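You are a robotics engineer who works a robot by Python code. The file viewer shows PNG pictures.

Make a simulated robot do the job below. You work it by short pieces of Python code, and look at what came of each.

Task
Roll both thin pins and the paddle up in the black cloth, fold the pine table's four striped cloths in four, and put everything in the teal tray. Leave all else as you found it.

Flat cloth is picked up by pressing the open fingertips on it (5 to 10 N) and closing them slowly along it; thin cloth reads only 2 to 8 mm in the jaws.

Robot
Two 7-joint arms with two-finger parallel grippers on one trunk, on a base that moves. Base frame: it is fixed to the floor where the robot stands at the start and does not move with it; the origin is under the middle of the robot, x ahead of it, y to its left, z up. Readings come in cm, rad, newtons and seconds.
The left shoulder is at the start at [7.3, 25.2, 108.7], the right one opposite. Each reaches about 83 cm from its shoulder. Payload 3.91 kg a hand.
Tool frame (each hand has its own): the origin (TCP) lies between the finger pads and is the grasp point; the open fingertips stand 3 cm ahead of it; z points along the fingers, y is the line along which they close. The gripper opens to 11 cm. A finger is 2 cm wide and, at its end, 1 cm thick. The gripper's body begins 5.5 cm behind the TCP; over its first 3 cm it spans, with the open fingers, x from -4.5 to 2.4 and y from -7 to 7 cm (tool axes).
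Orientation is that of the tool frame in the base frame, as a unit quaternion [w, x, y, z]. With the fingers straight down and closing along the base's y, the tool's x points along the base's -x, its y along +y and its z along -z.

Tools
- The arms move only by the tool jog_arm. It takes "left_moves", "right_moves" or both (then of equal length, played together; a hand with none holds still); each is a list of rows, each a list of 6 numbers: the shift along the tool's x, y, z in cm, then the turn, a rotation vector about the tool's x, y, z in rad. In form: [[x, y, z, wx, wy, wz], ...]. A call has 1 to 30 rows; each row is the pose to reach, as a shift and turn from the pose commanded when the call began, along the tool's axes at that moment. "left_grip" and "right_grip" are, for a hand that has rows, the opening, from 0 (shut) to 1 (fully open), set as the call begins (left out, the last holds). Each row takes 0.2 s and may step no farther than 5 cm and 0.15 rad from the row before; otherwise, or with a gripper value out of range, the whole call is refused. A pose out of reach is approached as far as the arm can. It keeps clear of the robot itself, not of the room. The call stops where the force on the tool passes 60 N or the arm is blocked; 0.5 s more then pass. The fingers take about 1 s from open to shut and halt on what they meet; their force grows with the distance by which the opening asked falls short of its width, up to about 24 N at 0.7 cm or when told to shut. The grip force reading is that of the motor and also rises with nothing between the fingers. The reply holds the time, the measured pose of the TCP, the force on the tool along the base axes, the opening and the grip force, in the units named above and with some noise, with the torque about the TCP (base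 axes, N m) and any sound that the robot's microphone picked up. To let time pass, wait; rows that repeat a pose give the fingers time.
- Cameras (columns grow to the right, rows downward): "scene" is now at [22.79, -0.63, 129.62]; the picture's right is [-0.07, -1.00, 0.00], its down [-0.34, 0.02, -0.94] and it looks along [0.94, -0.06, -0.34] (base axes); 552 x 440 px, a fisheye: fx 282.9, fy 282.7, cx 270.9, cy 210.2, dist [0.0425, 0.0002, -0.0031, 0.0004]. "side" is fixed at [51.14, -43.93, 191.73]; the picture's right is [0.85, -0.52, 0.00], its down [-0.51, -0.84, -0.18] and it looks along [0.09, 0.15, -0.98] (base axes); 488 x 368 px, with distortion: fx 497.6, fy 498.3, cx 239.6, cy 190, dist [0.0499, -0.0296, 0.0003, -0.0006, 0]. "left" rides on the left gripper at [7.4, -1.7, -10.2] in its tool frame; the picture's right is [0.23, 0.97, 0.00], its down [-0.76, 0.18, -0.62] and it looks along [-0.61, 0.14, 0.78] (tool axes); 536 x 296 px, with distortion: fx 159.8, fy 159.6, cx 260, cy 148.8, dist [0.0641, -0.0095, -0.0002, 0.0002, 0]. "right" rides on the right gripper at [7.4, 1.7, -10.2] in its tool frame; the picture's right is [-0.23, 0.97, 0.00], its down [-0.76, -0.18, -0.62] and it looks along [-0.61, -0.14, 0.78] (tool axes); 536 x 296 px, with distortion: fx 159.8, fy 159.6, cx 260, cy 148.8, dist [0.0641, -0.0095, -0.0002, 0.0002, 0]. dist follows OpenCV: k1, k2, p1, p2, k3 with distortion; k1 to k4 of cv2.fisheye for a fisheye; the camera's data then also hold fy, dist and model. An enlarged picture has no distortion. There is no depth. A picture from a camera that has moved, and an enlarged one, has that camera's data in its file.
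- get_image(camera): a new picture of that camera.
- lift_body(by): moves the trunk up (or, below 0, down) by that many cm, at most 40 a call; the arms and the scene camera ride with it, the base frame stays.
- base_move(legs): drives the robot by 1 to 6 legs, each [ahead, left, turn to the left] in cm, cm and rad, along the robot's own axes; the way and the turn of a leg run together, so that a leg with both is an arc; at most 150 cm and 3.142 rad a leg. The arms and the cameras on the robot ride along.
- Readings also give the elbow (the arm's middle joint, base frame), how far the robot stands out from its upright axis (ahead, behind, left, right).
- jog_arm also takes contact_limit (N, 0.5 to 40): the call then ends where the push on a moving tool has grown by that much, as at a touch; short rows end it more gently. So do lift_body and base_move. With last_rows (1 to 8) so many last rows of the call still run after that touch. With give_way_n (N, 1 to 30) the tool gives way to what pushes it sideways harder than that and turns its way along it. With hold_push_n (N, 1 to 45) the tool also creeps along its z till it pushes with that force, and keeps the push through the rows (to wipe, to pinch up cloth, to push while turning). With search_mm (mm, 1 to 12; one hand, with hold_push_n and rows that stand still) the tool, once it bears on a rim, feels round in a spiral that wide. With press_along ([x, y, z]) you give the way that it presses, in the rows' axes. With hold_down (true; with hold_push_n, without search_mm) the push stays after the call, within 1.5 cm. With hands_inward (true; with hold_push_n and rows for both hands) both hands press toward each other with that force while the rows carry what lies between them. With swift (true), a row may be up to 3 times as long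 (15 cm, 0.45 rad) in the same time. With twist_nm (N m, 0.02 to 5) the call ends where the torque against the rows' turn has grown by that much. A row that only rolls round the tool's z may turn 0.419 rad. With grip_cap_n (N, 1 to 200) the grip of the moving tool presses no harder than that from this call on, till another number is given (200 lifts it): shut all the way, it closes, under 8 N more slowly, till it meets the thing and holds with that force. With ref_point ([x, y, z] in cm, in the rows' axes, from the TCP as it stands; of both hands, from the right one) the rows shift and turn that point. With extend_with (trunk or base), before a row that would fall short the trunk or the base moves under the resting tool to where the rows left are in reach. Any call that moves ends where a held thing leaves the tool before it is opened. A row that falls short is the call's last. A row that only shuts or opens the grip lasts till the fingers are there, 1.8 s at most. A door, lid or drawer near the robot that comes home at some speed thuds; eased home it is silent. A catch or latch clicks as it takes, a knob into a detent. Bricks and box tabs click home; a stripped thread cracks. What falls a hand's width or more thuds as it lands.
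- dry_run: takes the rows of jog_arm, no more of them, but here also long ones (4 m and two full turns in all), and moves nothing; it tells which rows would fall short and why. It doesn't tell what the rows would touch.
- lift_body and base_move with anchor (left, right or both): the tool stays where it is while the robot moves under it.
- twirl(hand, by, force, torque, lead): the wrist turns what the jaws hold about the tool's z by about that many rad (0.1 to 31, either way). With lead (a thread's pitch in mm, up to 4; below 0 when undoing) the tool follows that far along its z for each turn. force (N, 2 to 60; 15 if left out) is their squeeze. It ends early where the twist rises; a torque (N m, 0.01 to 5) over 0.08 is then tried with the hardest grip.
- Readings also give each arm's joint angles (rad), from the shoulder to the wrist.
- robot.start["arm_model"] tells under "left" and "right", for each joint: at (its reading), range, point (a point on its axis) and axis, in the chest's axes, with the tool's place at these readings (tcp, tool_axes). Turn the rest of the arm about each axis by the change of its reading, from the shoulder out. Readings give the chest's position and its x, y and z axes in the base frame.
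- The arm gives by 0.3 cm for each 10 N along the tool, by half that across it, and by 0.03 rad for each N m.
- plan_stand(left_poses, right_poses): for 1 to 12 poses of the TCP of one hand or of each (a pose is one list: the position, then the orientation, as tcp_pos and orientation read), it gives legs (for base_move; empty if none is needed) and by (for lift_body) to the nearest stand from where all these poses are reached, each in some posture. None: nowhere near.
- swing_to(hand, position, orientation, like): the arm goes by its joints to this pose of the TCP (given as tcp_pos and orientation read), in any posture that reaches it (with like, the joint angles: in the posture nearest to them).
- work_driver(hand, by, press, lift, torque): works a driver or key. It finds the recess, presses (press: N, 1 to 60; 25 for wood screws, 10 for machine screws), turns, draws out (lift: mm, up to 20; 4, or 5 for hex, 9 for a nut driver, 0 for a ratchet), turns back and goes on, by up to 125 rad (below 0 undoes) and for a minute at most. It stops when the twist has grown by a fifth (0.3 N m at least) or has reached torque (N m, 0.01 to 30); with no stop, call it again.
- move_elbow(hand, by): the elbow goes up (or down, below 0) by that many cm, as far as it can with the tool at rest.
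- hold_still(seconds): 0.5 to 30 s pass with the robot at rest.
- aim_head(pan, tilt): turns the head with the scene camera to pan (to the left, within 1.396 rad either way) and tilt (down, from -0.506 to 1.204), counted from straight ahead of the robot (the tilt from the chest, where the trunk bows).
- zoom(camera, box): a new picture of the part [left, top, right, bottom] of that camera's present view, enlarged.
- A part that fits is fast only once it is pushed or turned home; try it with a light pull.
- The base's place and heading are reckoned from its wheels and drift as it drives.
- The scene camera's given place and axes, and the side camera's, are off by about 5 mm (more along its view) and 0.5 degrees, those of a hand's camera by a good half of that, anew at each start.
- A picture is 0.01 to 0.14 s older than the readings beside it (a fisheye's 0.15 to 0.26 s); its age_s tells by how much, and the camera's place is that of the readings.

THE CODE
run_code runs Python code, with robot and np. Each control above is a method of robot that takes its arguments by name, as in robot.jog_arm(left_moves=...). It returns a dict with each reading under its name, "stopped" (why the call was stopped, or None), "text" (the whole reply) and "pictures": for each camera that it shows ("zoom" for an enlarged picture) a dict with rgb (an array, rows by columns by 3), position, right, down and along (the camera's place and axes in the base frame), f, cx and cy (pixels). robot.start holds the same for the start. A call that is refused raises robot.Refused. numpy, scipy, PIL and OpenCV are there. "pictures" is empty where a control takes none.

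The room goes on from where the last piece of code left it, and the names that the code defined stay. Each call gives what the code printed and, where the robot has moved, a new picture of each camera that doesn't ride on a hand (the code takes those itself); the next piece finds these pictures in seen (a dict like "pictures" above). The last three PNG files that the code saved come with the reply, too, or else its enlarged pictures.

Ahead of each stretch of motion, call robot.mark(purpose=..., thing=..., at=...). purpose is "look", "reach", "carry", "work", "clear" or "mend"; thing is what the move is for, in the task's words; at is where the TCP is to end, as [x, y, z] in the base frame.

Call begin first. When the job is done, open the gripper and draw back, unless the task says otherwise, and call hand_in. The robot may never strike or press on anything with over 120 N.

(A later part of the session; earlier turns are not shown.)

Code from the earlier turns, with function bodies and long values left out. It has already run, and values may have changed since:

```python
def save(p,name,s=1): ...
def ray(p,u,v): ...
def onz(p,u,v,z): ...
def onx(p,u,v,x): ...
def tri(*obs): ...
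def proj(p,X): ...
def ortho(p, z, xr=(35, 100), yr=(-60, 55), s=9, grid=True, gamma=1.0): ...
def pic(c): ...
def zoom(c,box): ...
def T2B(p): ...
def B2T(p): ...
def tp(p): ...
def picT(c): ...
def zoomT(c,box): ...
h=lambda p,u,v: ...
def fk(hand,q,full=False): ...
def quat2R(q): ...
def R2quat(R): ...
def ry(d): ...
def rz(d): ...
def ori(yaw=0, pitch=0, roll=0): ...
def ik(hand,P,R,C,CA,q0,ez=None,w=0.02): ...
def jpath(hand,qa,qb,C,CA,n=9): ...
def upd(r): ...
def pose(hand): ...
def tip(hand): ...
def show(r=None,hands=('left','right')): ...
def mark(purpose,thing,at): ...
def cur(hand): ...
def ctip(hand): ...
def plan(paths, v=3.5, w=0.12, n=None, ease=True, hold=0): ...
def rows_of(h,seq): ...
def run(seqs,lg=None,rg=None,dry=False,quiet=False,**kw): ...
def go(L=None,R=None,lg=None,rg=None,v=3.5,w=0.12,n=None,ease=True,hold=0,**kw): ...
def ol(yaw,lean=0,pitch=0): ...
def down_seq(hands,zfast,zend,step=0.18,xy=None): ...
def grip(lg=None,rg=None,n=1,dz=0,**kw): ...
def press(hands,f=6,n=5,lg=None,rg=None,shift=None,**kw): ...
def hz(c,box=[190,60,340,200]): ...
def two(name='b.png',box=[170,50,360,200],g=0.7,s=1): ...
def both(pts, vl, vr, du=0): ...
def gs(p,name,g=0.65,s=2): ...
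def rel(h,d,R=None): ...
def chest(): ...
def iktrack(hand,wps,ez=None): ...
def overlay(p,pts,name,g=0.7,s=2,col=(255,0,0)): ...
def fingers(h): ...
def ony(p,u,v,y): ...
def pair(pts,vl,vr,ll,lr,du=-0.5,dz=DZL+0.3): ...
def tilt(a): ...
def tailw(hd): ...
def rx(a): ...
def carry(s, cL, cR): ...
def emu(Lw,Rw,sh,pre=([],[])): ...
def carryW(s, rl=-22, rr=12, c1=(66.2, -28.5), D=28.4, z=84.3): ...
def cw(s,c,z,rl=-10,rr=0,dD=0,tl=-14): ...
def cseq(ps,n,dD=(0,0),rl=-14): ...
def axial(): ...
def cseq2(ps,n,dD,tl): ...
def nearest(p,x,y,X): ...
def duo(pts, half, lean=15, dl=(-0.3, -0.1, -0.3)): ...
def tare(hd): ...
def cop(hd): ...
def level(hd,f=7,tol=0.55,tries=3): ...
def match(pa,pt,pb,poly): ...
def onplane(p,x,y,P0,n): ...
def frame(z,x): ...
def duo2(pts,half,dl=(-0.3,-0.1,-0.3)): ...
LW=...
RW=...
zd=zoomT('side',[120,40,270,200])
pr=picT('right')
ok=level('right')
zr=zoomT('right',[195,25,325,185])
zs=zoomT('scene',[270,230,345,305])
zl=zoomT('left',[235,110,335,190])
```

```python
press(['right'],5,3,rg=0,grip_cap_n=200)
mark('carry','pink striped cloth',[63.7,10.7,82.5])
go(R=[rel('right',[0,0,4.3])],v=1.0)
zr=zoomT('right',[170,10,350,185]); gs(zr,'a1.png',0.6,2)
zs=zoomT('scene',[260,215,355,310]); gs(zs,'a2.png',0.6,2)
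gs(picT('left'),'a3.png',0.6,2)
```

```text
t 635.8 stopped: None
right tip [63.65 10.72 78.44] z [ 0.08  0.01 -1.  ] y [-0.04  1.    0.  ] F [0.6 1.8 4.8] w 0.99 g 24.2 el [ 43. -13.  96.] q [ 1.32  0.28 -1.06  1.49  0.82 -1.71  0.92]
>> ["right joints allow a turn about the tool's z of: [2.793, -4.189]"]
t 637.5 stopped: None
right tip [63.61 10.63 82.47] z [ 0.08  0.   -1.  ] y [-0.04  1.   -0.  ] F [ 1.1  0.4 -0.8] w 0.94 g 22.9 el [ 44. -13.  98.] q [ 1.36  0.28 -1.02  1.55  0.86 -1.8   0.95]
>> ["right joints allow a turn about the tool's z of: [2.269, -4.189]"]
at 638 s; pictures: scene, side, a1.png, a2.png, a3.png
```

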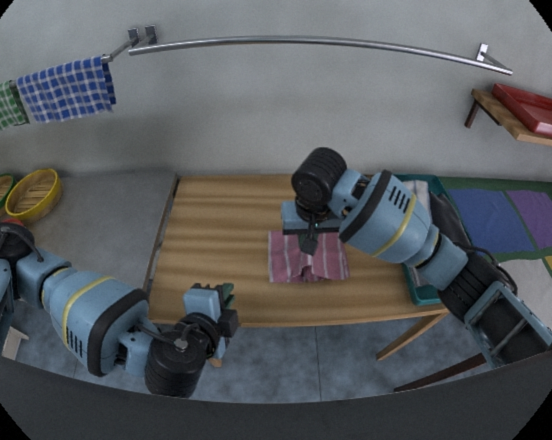

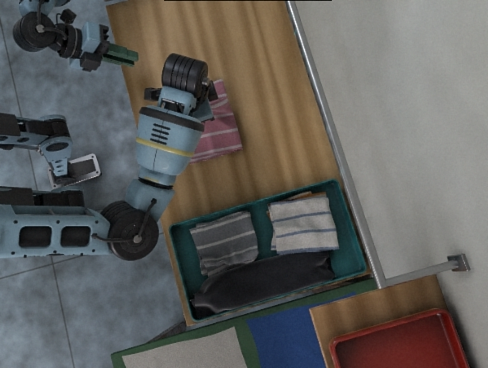

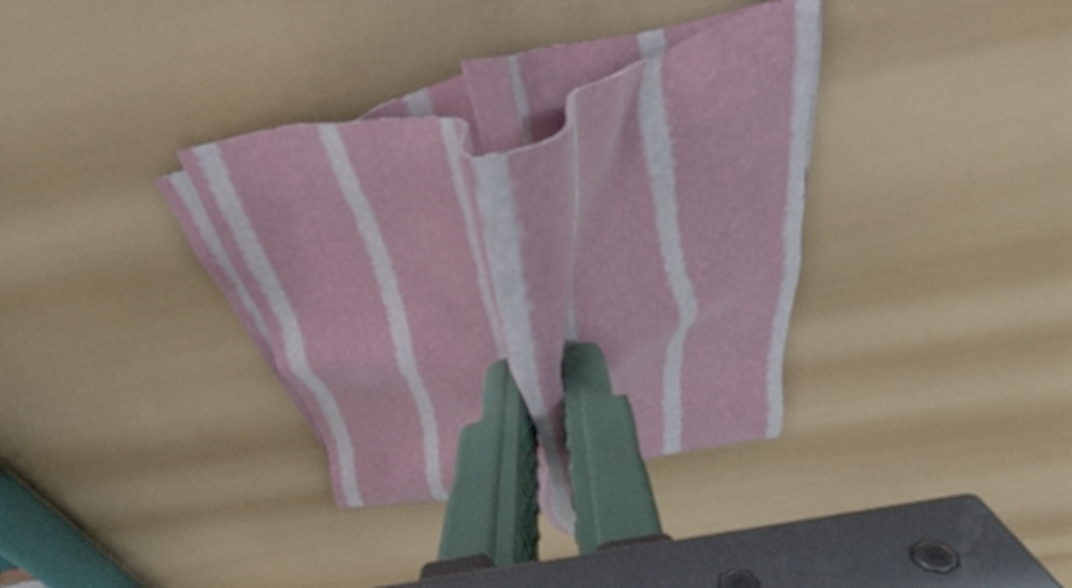

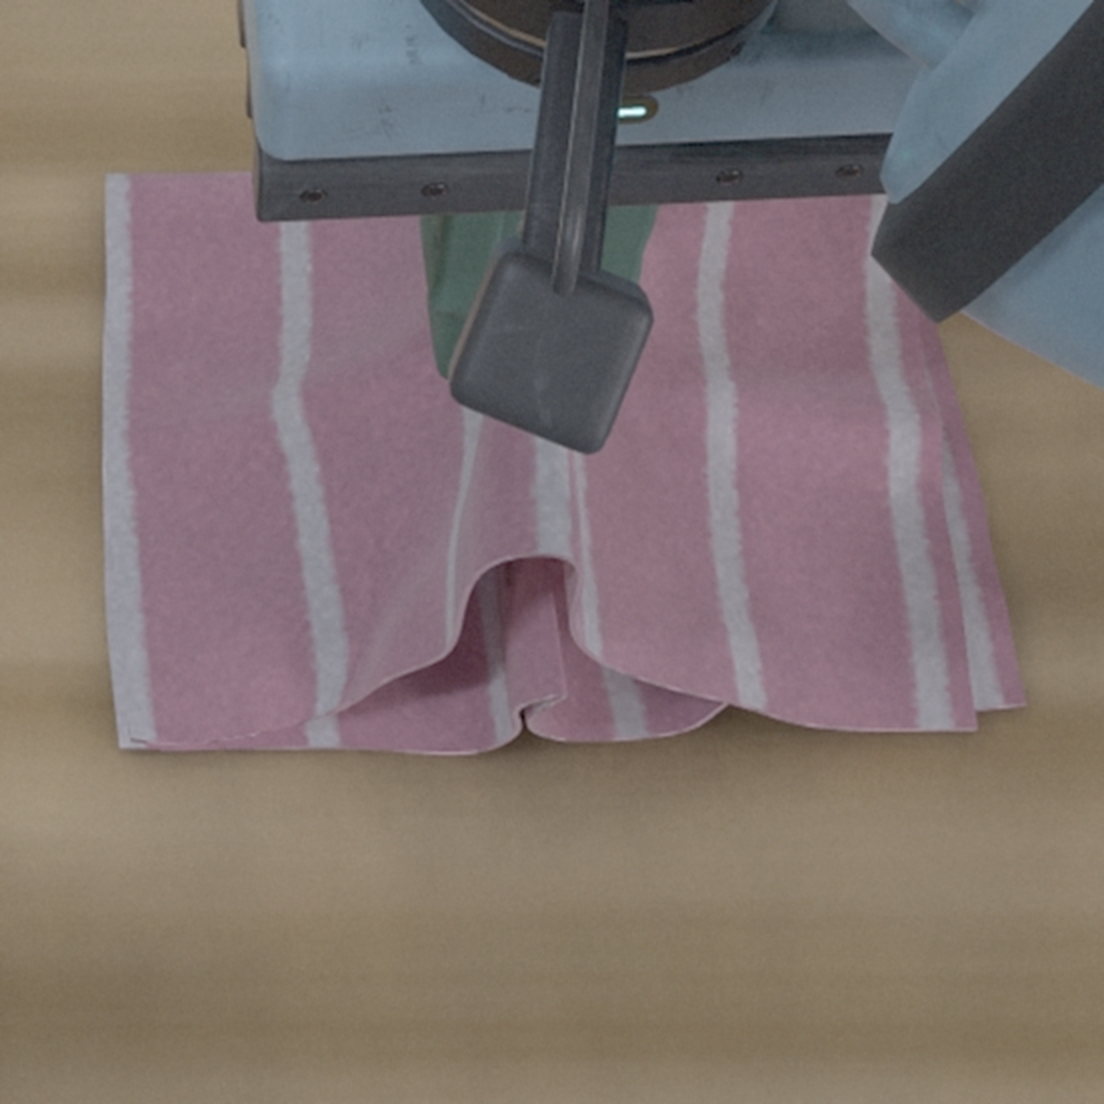

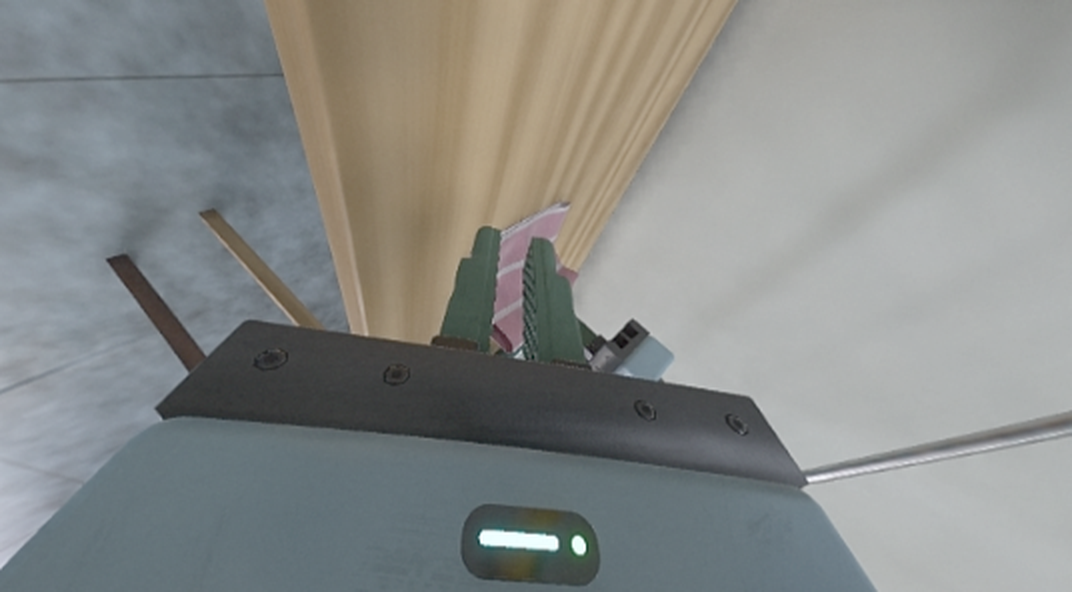

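```python
mark('mend','pink striped cloth',[63.6,10.6,78.5])
go(R=[([63.62,10.6,80.4],ol(2,5))],v=1.2)
go(R=[([63.62,10.55,79.4],ol(2,5))],n=2,rg=3.6)
tare('right')
press(['right'],7,5)
ok=level('right')
if ok: press(['right'],6,6,rg=11)
zr=zoomT('right',[130,0,400,185]); gs(zr,'a1.png',0.6,2)
zs=zoomT('scene',[235,205,375,305]); gs(zs,'a2.png',0.6,2)
```

```text
t 638.8 stopped: None
right tip [63.56 10.46 80.11] z [ 0.08  0.   -1.  ] y [-0.03  1.   -0.  ] F [ 0.6  0.4 -0.7] w 0.94 g 22.8 el [ 43. -14.  97.] q [ 1.33  0.28 -1.03  1.52  0.83 -1.75  0.94]
>> ["right joints allow a turn about the tool's z of: [2.793, -4.189]"]
t 639.7 stopped: None
right tip [63.59 10.43 79.11] z [ 0.08  0.   -1.  ] y [-0.03  1.   -0.  ] F [ 0.9  0.7 -0.6] w 3.65 g 0.2 el [ 43. -13.  96.] q [ 1.32  0.28 -1.04  1.51  0.82 -1.73  0.93]
>> ["right joints allow a turn about the tool's z of: [2.793, -4.189]"]
t 640.8 stopped: None
right tip [63.61 10.46 78.42] z [ 0.08  0.   -1.  ] y [-0.03  1.    0.  ] F [0.5 0.7 7.9] w 3.65 g 0.0 el [ 43. -13.  96.] q [ 1.31  0.28 -1.04  1.5   0.81 -1.71  0.92]
>> ["right joints allow a turn about the tool's z of: [2.793, -4.189]"]
cop -0.09 [-0.3  0.   8.5]
t 642.8 stopped: None
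right tip [63.6  10.45 78.43] z [ 0.08  0.   -1.  ] y [-0.03  1.   -0.  ] F [0.5 0.5 5.8] w 10.94 g 0.0 el [ 43. -13.  96.] q [ 1.31  0.28 -1.04  1.5   0.81 -1.72  0.92]
>> ["right joints allow a turn about the tool's z of: [2.793, -4.189]"]
at 643 s; pictures: scene, side, a1.png, a2.png
```

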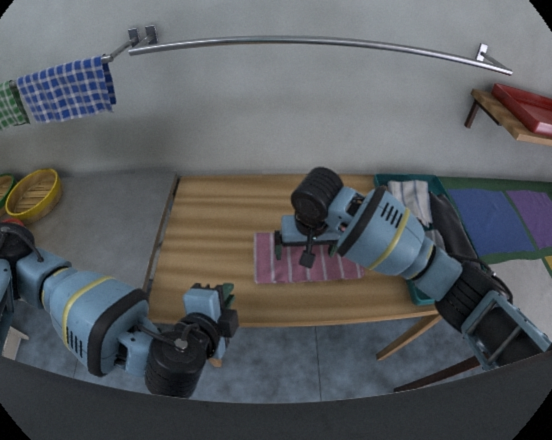

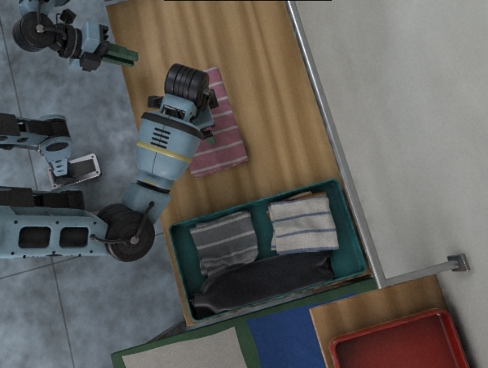

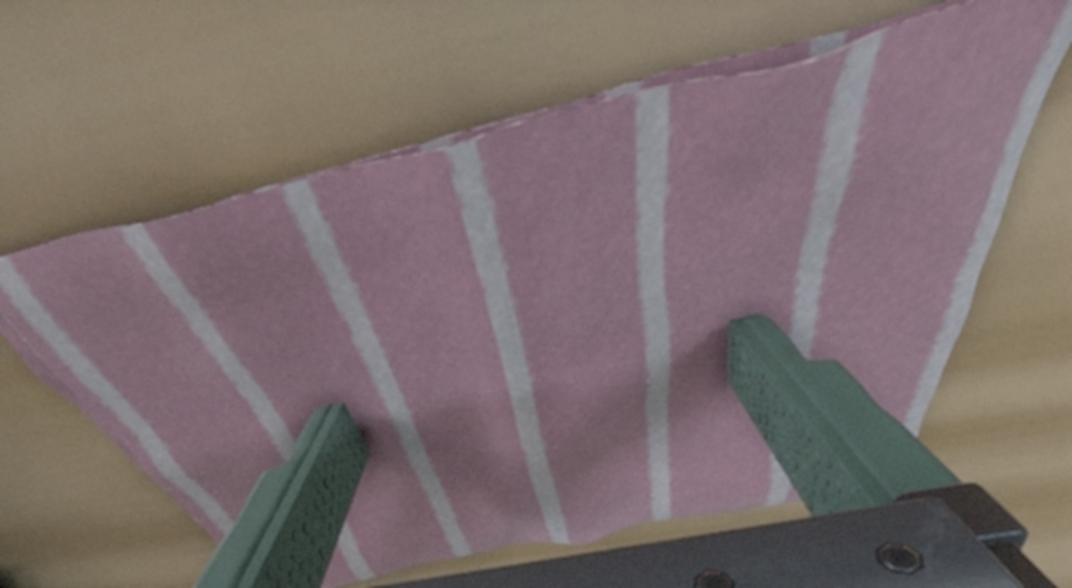

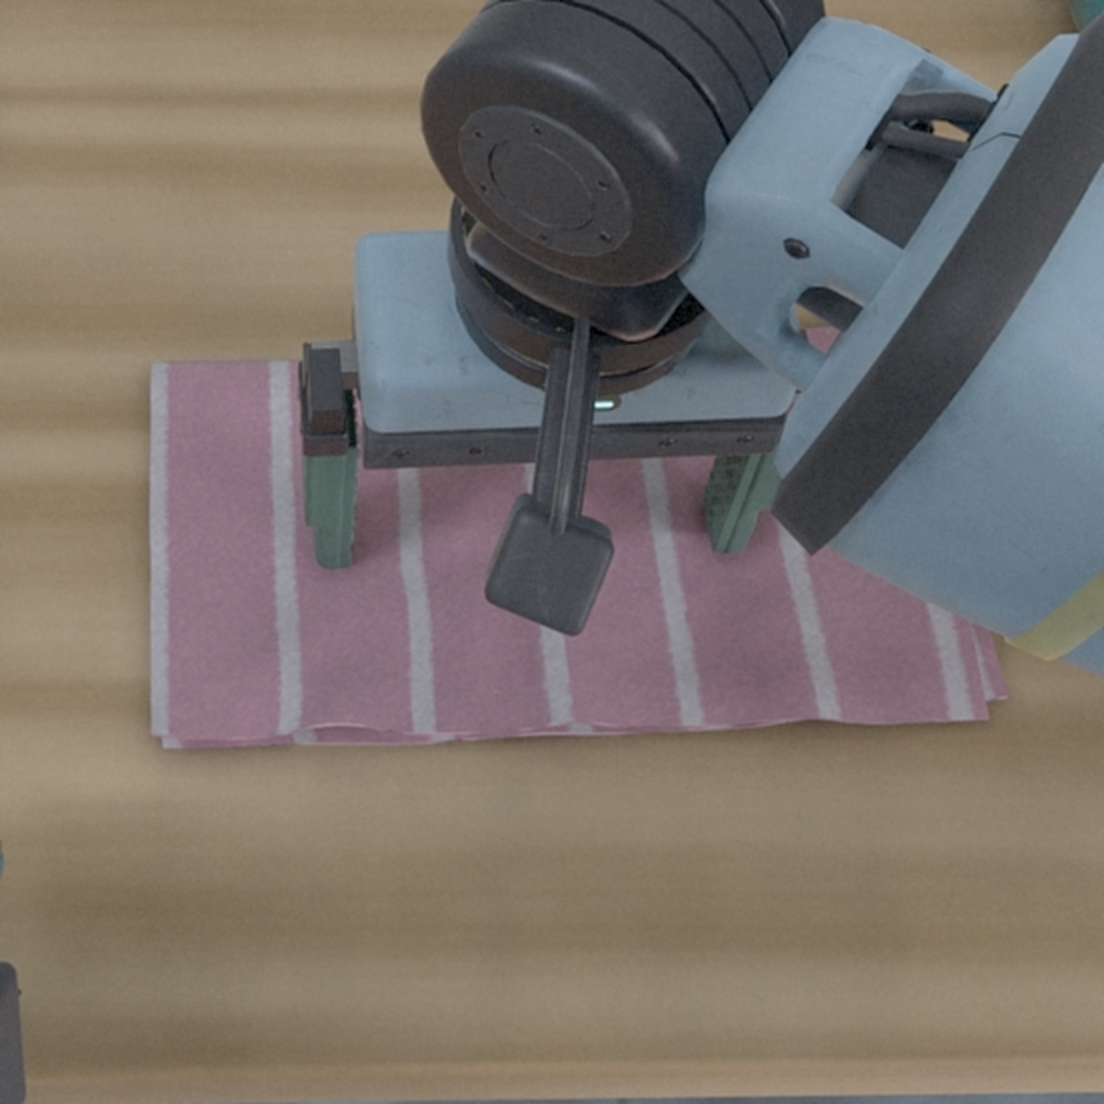

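```python
t0,Ra=ctip('right')
WS=[([61.5,12,t0[2]],rz(44)@Ra),([58.5,13.5,t0[2]],rz(80)@Ra),([56.3,14,t0[2]],rz(88)@Ra)]
sq=plan({'right':WS},1.0,0.1);print(len(sq['right']))
run(sq,dry=True)
for vc,p in ((14,62),(14,70),(17,62)):
    RW=WS+[([55,vc-3,86],ol(90,10,25)),([41.8,vc-4.5,80],ol(90,20,p)),([46.3,vc-4.5,78],ol(90,20,p)),([52,vc-4.5,88],ol(90,20,45)),([55,vc-4.5,104],ol(90,20,18))]
    LW=[rel('left',[0,0,0])]*3+[([48,vc+10,84],ol(-90,16,55)),([41.8,vc+4.5,80],ol(-90,20,p)),([46.3,vc+4.5,78],ol(-90,20,p)),([52,vc+4.5,88],ol(-90,20,45)),([55,vc+4.5,104],ol(-90,20,18))]
    print(vc,p,emu(LW,RW,(0,0)))
```

```text
18
every row is in reach
14 62 every row is in reach
14 70 every row is in reach
17 62 every row is in reach
at 643 s; pictures: scene, side
```

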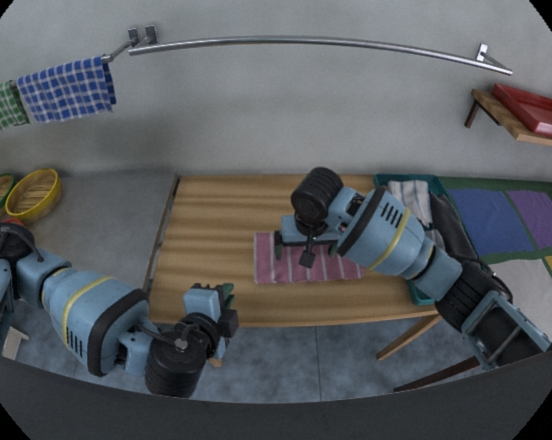

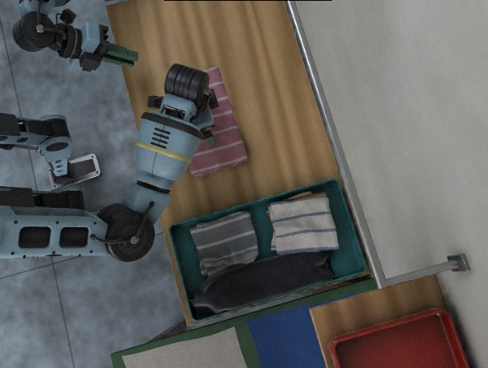

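```python
WS=[([61.8,11.5,t0[2]],rz(44)@Ra),([58.8,12.6,t0[2]],rz(80)@Ra),([56.3,13,t0[2]],rz(88)@Ra)]
sq=plan({'right':WS},1.0,0.1)
mark('work','pink striped cloth',WS[-1][0])
run(sq,hold_push_n=9,press_along=[float(x) for x in Ra.T@np.array([0,0,-1.])])
print(cop('right'))
gs(picT('right'),'a1.png',0.7,2)
zs=zoomT('scene',[240,215,370,345]); gs(zs,'a2.png',0.6,2)
zd=zoomT('side',[110,50,250,190]); gs(zd,'a3.png',0.7,2)
```

```text
t 646.8 stopped: None
right tip [56.38 13.01 78.43] z [ 0.    0.08 -1.  ] y [-1.  0.  0.] F [3.4 0.8 9.4] w 10.96 g 0.0 el [ 43. -17.  98.] q [ 1.38  0.38 -1.25  1.71  1.04 -1.62 -0.36]
>> ["right joints allow a turn about the tool's z of: [3.84, -2.793]"]
(2.93, array([ 2.5,  0.2, 10. ]))
at 647 s; pictures: scene, side, a1.png, a2.png, a3.png
```

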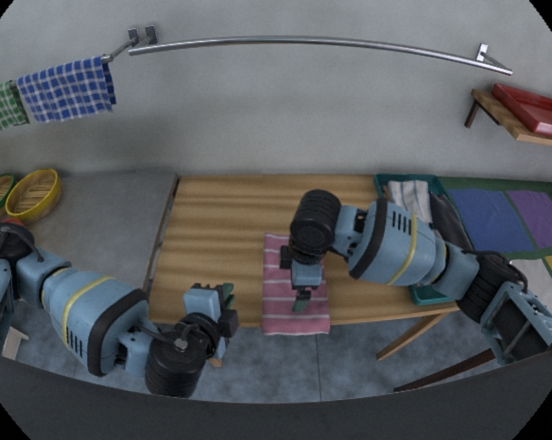

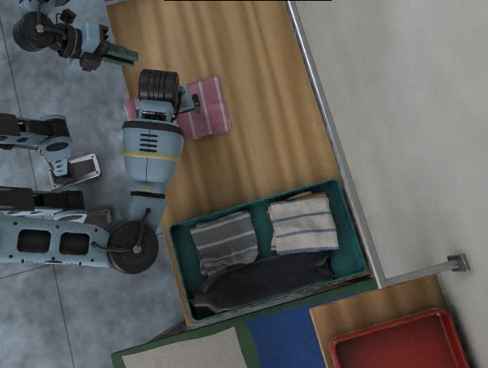

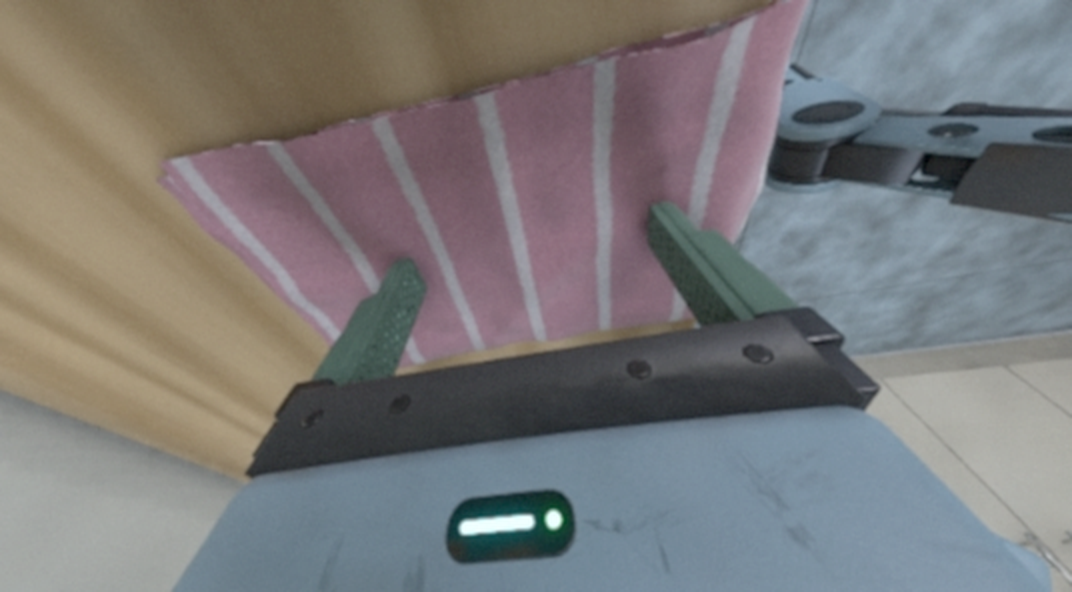

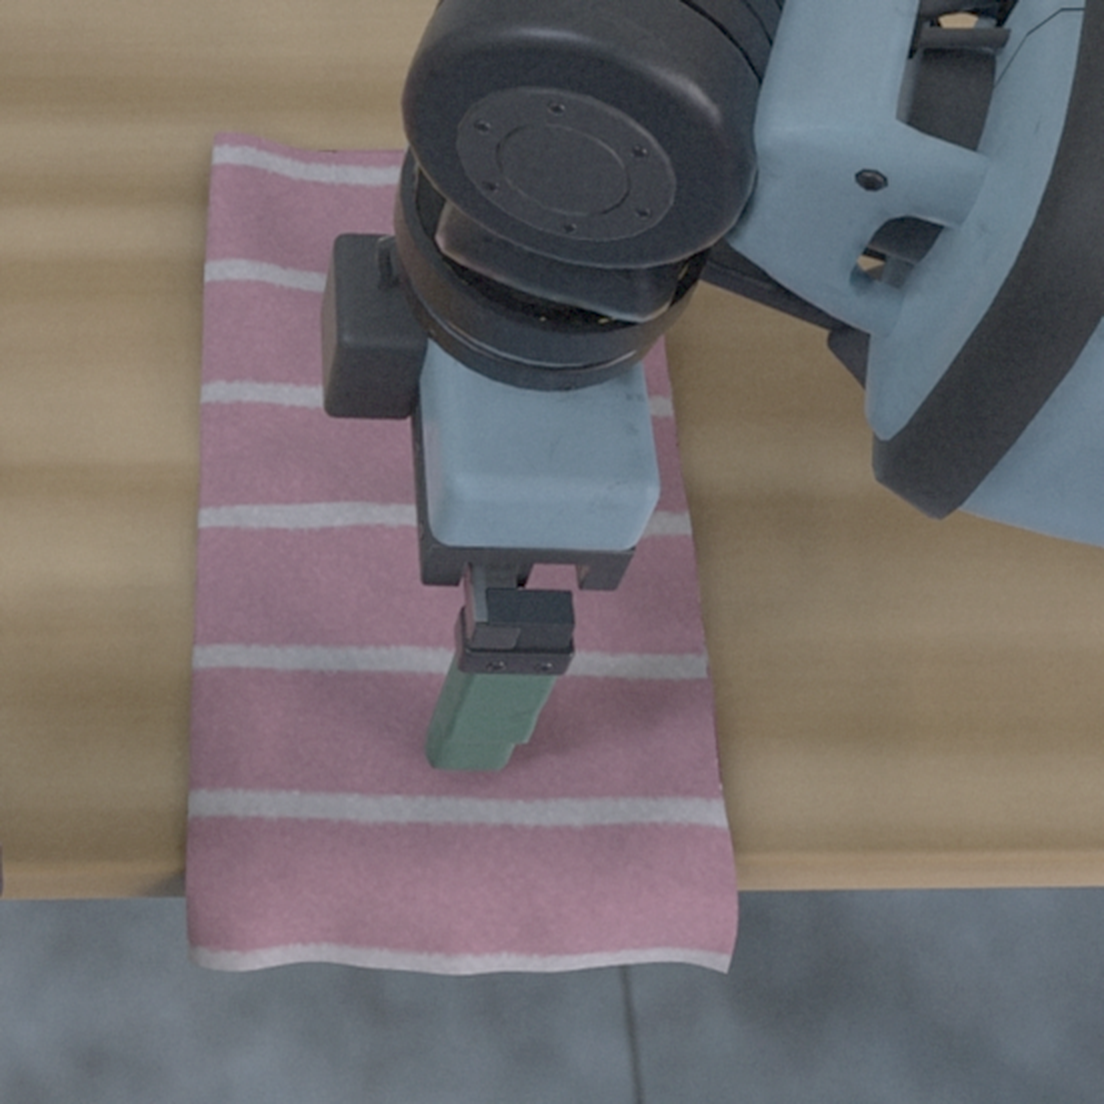

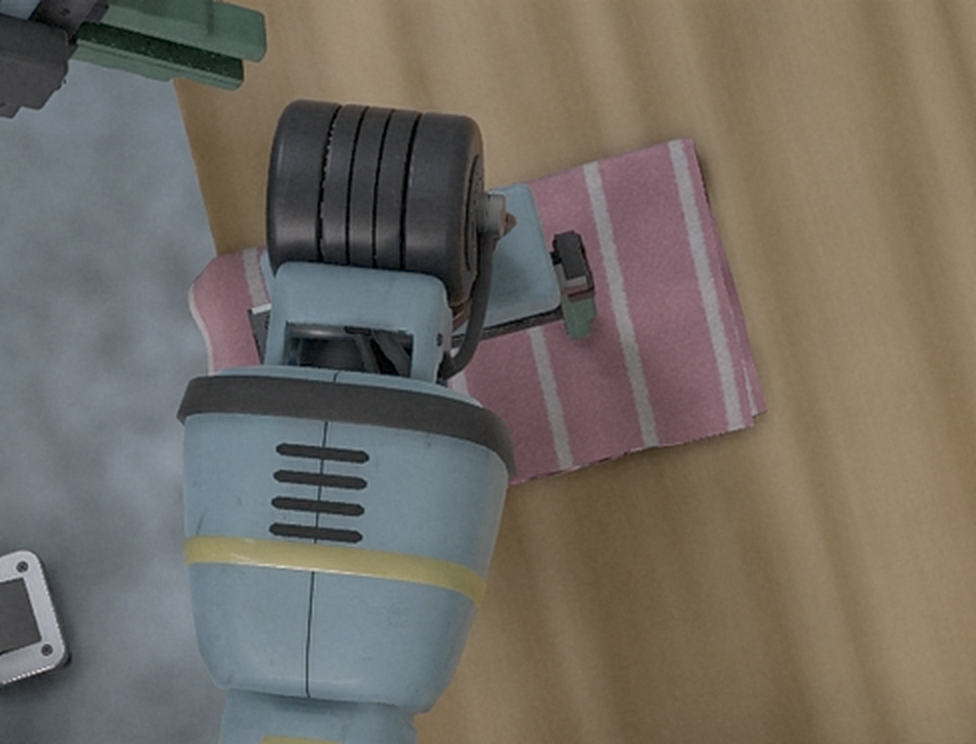

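```python
p=picT('side'); gs(p,'a.png',0.7,2)
q=picT('scene'); gs(q,'b.png',0.7,2)
print(tip('left'),tip('right'))
```

```text
[51.37 26.27 84.23] [56.38 13.01 78.43]
at 647 s; pictures: a.png, b.png
```

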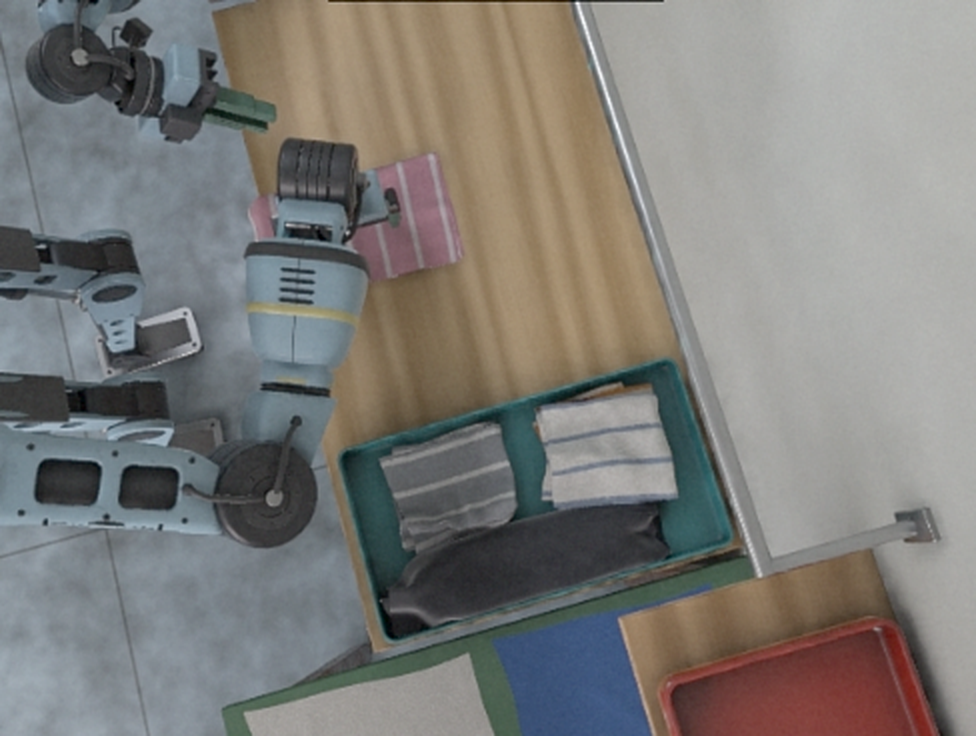

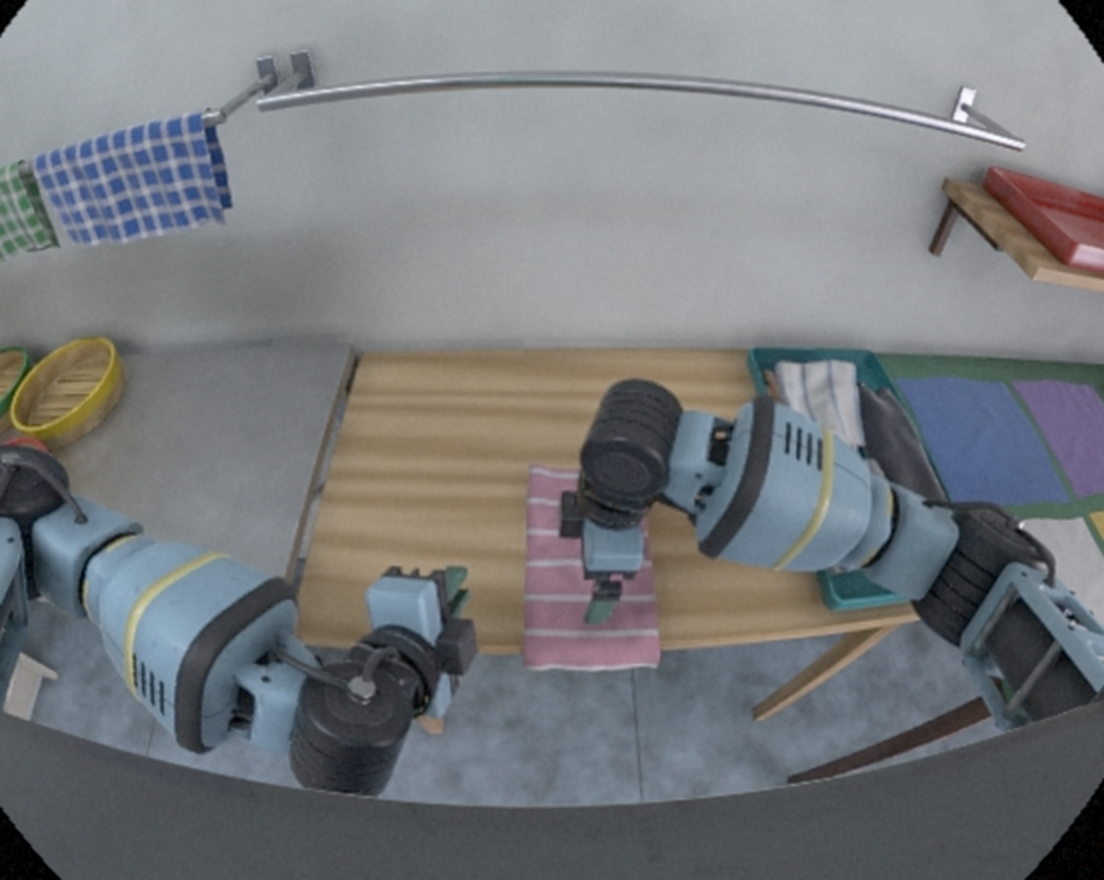

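```python
zs=zoomT('scene',[245,290,345,350]); gs(zs,'a.png',0.7,2)
pl=picT('left'); gs(pl,'b.png',0.7,2)
zd=zoomT('side',[100,70,200,150]); gs(zd,'c.png',0.7,2)
print(zs['rgb'].shape,zd['rgb'].shape)
```

```text
(552, 552, 3) (372, 488, 3)
at 647 s; pictures: a.png, b.png, c.png
```

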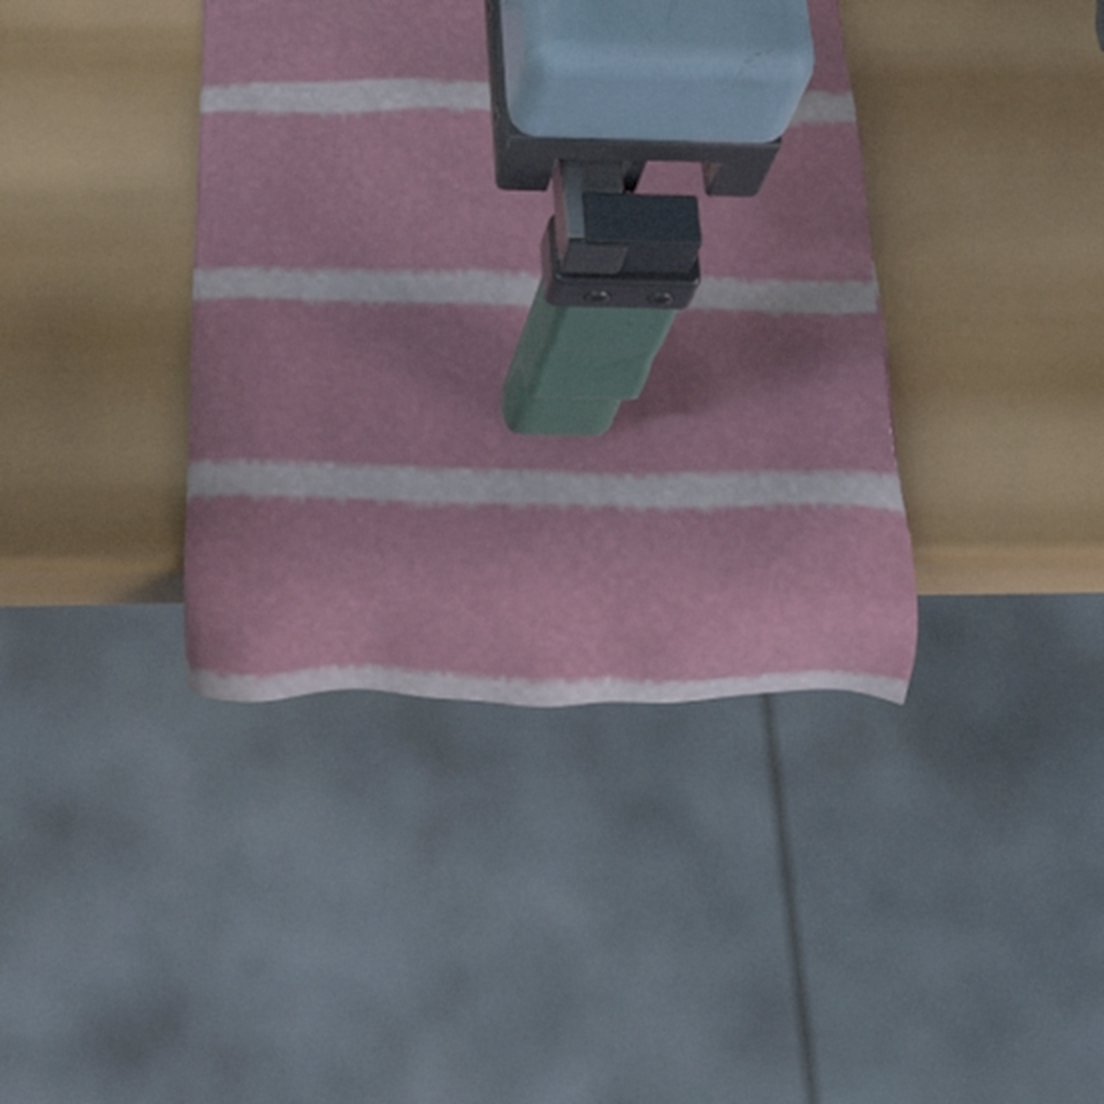

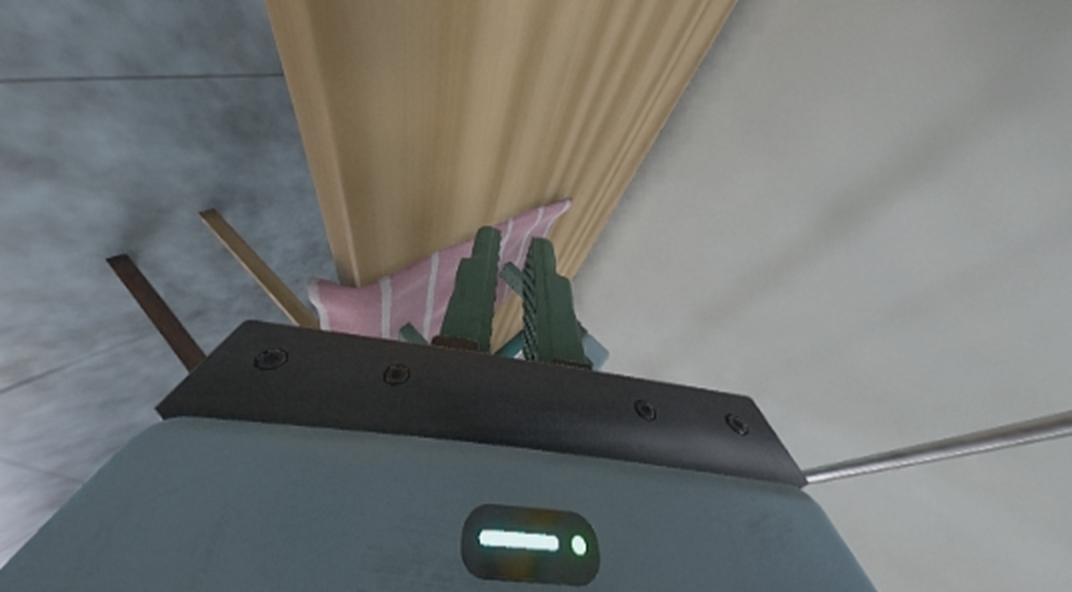

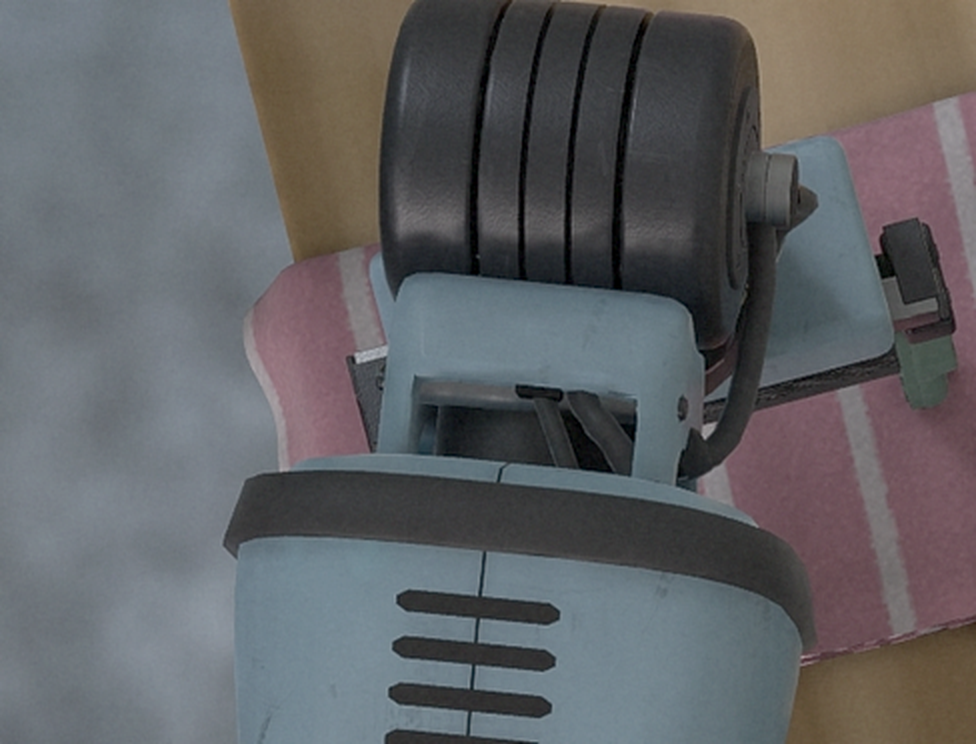

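```python
zl=zoomT('left',[135,115,205,175]); gs(zl,'a.png',0.7,2)
print(tri(h(zs,205,697),h(pl,310,283)))
print(tri(h(zs,205,697),h(zd,245,330)))
print(tri(h(zs,190,482),h(pl,386,279)), tri(h(zs,190,482),h(zd,350,252)))
for z in (76,76.5,77,77.5): print(z,[onz(zs,x/2,y/2,z).round(1) for x,y in ((200,697),(360,690),(560,707),(840,690),(905,703))])
print([onz(zs,x/2,y/2,77.5).round(1) for x,y in ((188,482),(905,492),(100,565),(1000,555))])
```

```text
(array([45.31, 19.84, 75.89]), [0.15, 0.15])
(array([45.5 , 19.81, 75.61]), [0.06, 0.06])
(array([48.53, 20.11, 78.01]), [0.18, 0.18]) (array([48.83, 20.17, 77.73]), [0.02, 0.02])
76 [array([45.4, 19.9, 76. ]), array([45.6, 16.9, 76. ]), array([45.3, 13.2, 76. ]), array([45.6,  7.9, 76. ]), array([45.3,  6.7, 76. ])]
76.5 [array([45.3, 19.9, 76.5]), array([45.4, 16.9, 76.5]), array([45.1, 13.2, 76.5]), array([45.4,  8. , 76.5]), array([45.2,  6.8, 76.5])]
77 [array([45.1, 19.9, 77. ]), array([45.3, 16.9, 77. ]), array([45. , 13.3, 77. ]), array([45.3,  8. , 77. ]), array([45. ,  6.9, 77. ])]
77.5 [array([45. , 19.9, 77.5]), array([45.1, 17. , 77.5]), array([44.8, 13.3, 77.5]), array([45.1,  8.1, 77.5]), array([44.9,  7. , 77.5])]
[array([48.9, 20.2, 77.5]), array([48.7,  6.4, 77.5]), array([47.3, 21.8, 77.5]), array([47.5,  4.8, 77.5])]
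at 647 s; pictures: a.png
```

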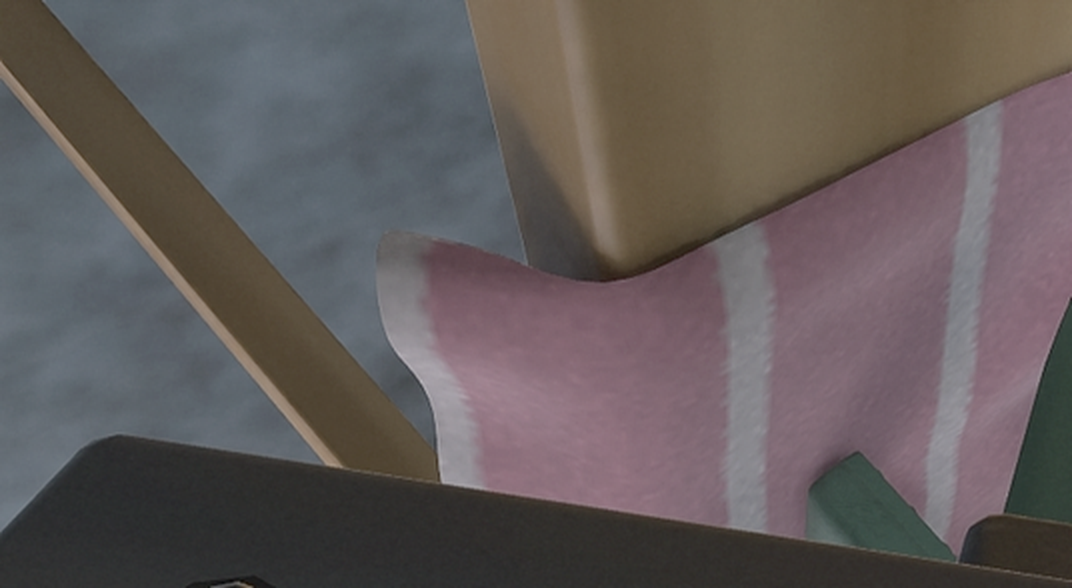

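```python
import io,contextlib
def ok(**D):
    with contextlib.redirect_stdout(io.StringIO()):
        pass
    return emu(D.get('L'),D.get('R'),(0,0))
for lean in (15,20,25):
  for p in (70,75,80,85):
    D=duo([(41.5,13.25,78.5,p),(47,13.25,77,p)],4.3,lean)
    D['L']=[([45,24,83],ol(-90,lean,60))]+D['L']
    D['R']=[([52,11,85],ol(90,8,20)),([45,9,85],ol(90,lean,50))]+D['R']
    D['L']=[([50,26,84.2],ol(-90,lean,52))]+D['L']
    t=ok(**D)
    print(lean,p,t[:330].replace('\n',' | '))
```

```text
15 70 right hand would fall short: row 2, 3 (row 2: joint 4 at its end (1 is at the shoulder); short by 3.0 cm and 0.192 rad; another posture of the arm reaches the last pose; with extend_with the robot looks for a place from which the rows are in reach)
15 75 right hand would fall short: row 2, 3 (row 2: joint 4 at its end (1 is at the shoulder); short by 3.0 cm and 0.192 rad; another posture of the arm reaches the last pose; with extend_with the robot looks for a place from which the rows are in reach)
15 80 right hand would fall short: row 2, 3 (row 2: joint 4 at its end (1 is at the shoulder); short by 3.0 cm and 0.192 rad; another posture of the arm reaches the last pose; with extend_with the robot looks for a place from which the rows are in reach)
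15 85 right hand would fall short: row 2, 3 (row 2: joint 4 at its end (1 is at the shoulder); short by 3.0 cm and 0.192 rad; another posture of the arm reaches the last pose; with extend_with the robot looks for a place from which the rows are in reach)
20 70 right hand would fall short: row 2, 3 (row 2: joint 4 at its end (1 is at the shoulder); short by 3.3 cm and 0.209 rad; another posture of the arm reaches the last pose; with extend_with the robot looks for a place from which the rows are in reach)
20 75 right hand would fall short: row 2, 3 (row 2: joint 4 at its end (1 is at the shoulder); short by 3.3 cm and 0.209 rad; another posture of the arm reaches the last pose; with extend_with the robot looks for a place from which the rows are in reach)
20 80 right hand would fall short: row 2, 3 (row 2: joint 4 at its end (1 is at the shoulder); short by 3.3 cm and 0.209 rad; another posture of the arm reaches the last pose; with extend_with the robot looks for a place from which the rows are in reach)
20 85 right hand would fall short: row 2, 3 (row 2: joint 4 at its end (1 is at the shoulder); short by 3.3 cm and 0.209 rad; another posture of the arm reaches the last pose; with extend_with the robot looks for a place from which the rows are in reach)
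25 70 right hand would fall short: row 2, 3 (row 2: joint 4 at its end (1 is at the shoulder); short by 3.4 cm and 0.227 rad; another posture of the arm reaches the last pose; with extend_with the robot looks for a place from which the rows are in reach)
25 75 right hand would fall short: row 2, 3 (row 2: joint 4 at its end (1 is at the shoulder); short by 3.4 cm and 0.227 rad; another posture of the arm reaches the last pose; with extend_with the robot looks for a place from which the rows are in reach)
25 80 right hand would fall short: row 2, 3 (row 2: joint 4 at its end (1 is at the shoulder); short by 3.4 cm and 0.227 rad; another posture of the arm reaches the last pose; with extend_with the robot looks for a place from which the rows are in reach)
25 85 right hand would fall short: row 2, 3 (row 2: joint 4 at its end (1 is at the shoulder); short by 3.4 cm and 0.227 rad; another posture of the arm reaches the last pose; with extend_with the robot looks for a place from which the rows are in reach)
at 647 s; pictures: scene, side
```

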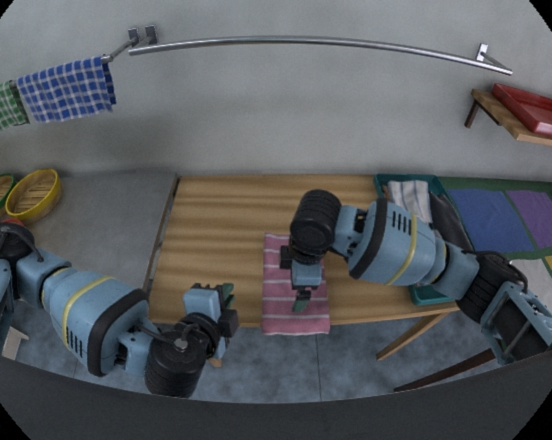

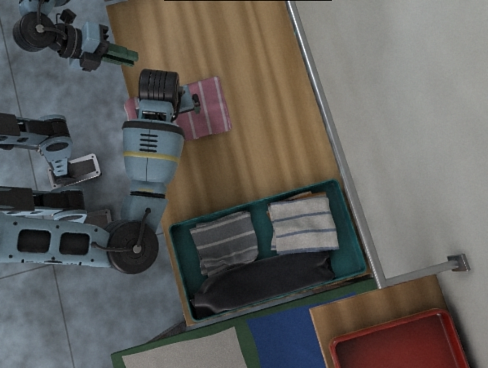

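```python
for lean in (15,20):
  for p in (70,75,80,85):
    D=duo([(41.8,13.25,78.5,p),(47,13.25,77,p)],4.3,lean)
    D['L']=[([50,26,84.2],ol(-90,lean,52)),([47,24,83.5],ol(-90,lean,58)),([43.5,21,82],ol(-90,lean,66))]+D['L']
    D['R']=[([55.5,12,83],ol(90,6,18)),([51,10,83.5],ol(90,lean,52)),([44.5,9,82],ol(90,lean,68))]+D['R']
    t=ok(**D)
    print(lean,p,t[:330].replace('\n',' | '))
```

```text
15 70 every row is in reach
15 75 every row is in reach
15 80 every row is in reach
15 85 every row is in reach
20 70 every row is in reach
20 75 every row is in reach
20 80 every row is in reach
20 85 every row is in reach
at 647 s; pictures: scene, side
```

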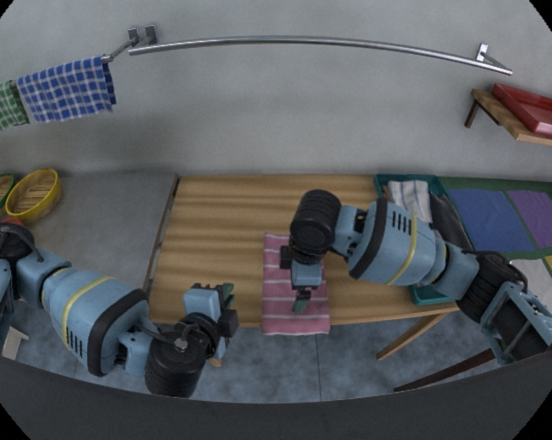

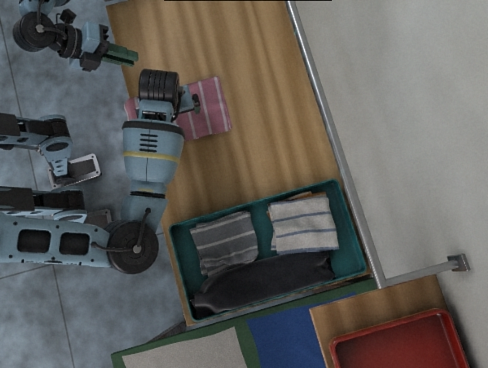

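```python
mark('reach','pink striped cloth',[42,13.25,77.3])
r=go(R=[([56.2,12.7,82],ol(90,2,5))],n=2,ease=False)
D=duo([(42,13.25,77.3,82)],4.3,15)
D['L']=[([50.5,26,84.2],ol(-90,15,53)),([47,24,83.5],ol(-90,15,60)),([43.2,21,82],ol(-90,15,70))]+D['L']
D['R']=[([55,11.8,84],ol(90,7,22)),([51,10,84],ol(90,15,54)),([44,9,82.2],ol(90,15,70))]+D['R']
r=go(**D,dry=True)
if 'every row is in reach' in r['text']:
    r=go(**D,lg=5.5,rg=5.5,grip_cap_n=200)
    a=picT('left');b=picT('right')
    save((255*(np.vstack([a['rgb'],b['rgb']])/255.)**0.7).astype(np.uint8),'a.png',2)
    zl=hz('left',[170,40,360,200]);zr=hz('right',[170,40,360,200])
    gs(zl,'b.png',0.7,2);gs(zr,'c.png',0.7,2)
```

```text
t 647.8 stopped: None
right tip [56.11 12.66 81.47] z [ 0.09  0.04 -1.  ] y [-1.    0.   -0.09] F [ 0.9  0.6 -0.8] w 11.01 g 0.1 el [ 44. -17.  99.] q [ 1.42  0.39 -1.26  1.82  0.99 -1.69 -0.28]
>> ["right joints allow a turn about the tool's z of: [3.491, -2.793]"]
every row is in reach
t 651.0 stopped: None
left tip [41.68 17.47 76.88] z [ 0.96 -0.26 -0.13] y [ 0.13 -0.    0.99] F [-0.1 -1.3  1.1] w 5.5 g 0.1 el [32. 51. 88.] q [ 0.99  0.29 -2.07  1.92 -1.05 -1.72  0.22]
right tip [41.81  8.93 76.77] z [ 0.96  0.26 -0.13] y [-0.14  0.   -0.99] F [ 1.3  0.5 -0.9] w 5.46 g 0.0 el [ 27. -25.  90.] q [ 0.84  0.67 -1.91  2.07 -1.26 -1.5   0.27]
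>> ["left joints allow a turn about the tool's z of: [3.316, -2.967]", "right joints allow a turn about the tool's z of: [2.793, -3.491]"]
at 651 s; pictures: scene, side, a.png, b.png, c.png
```

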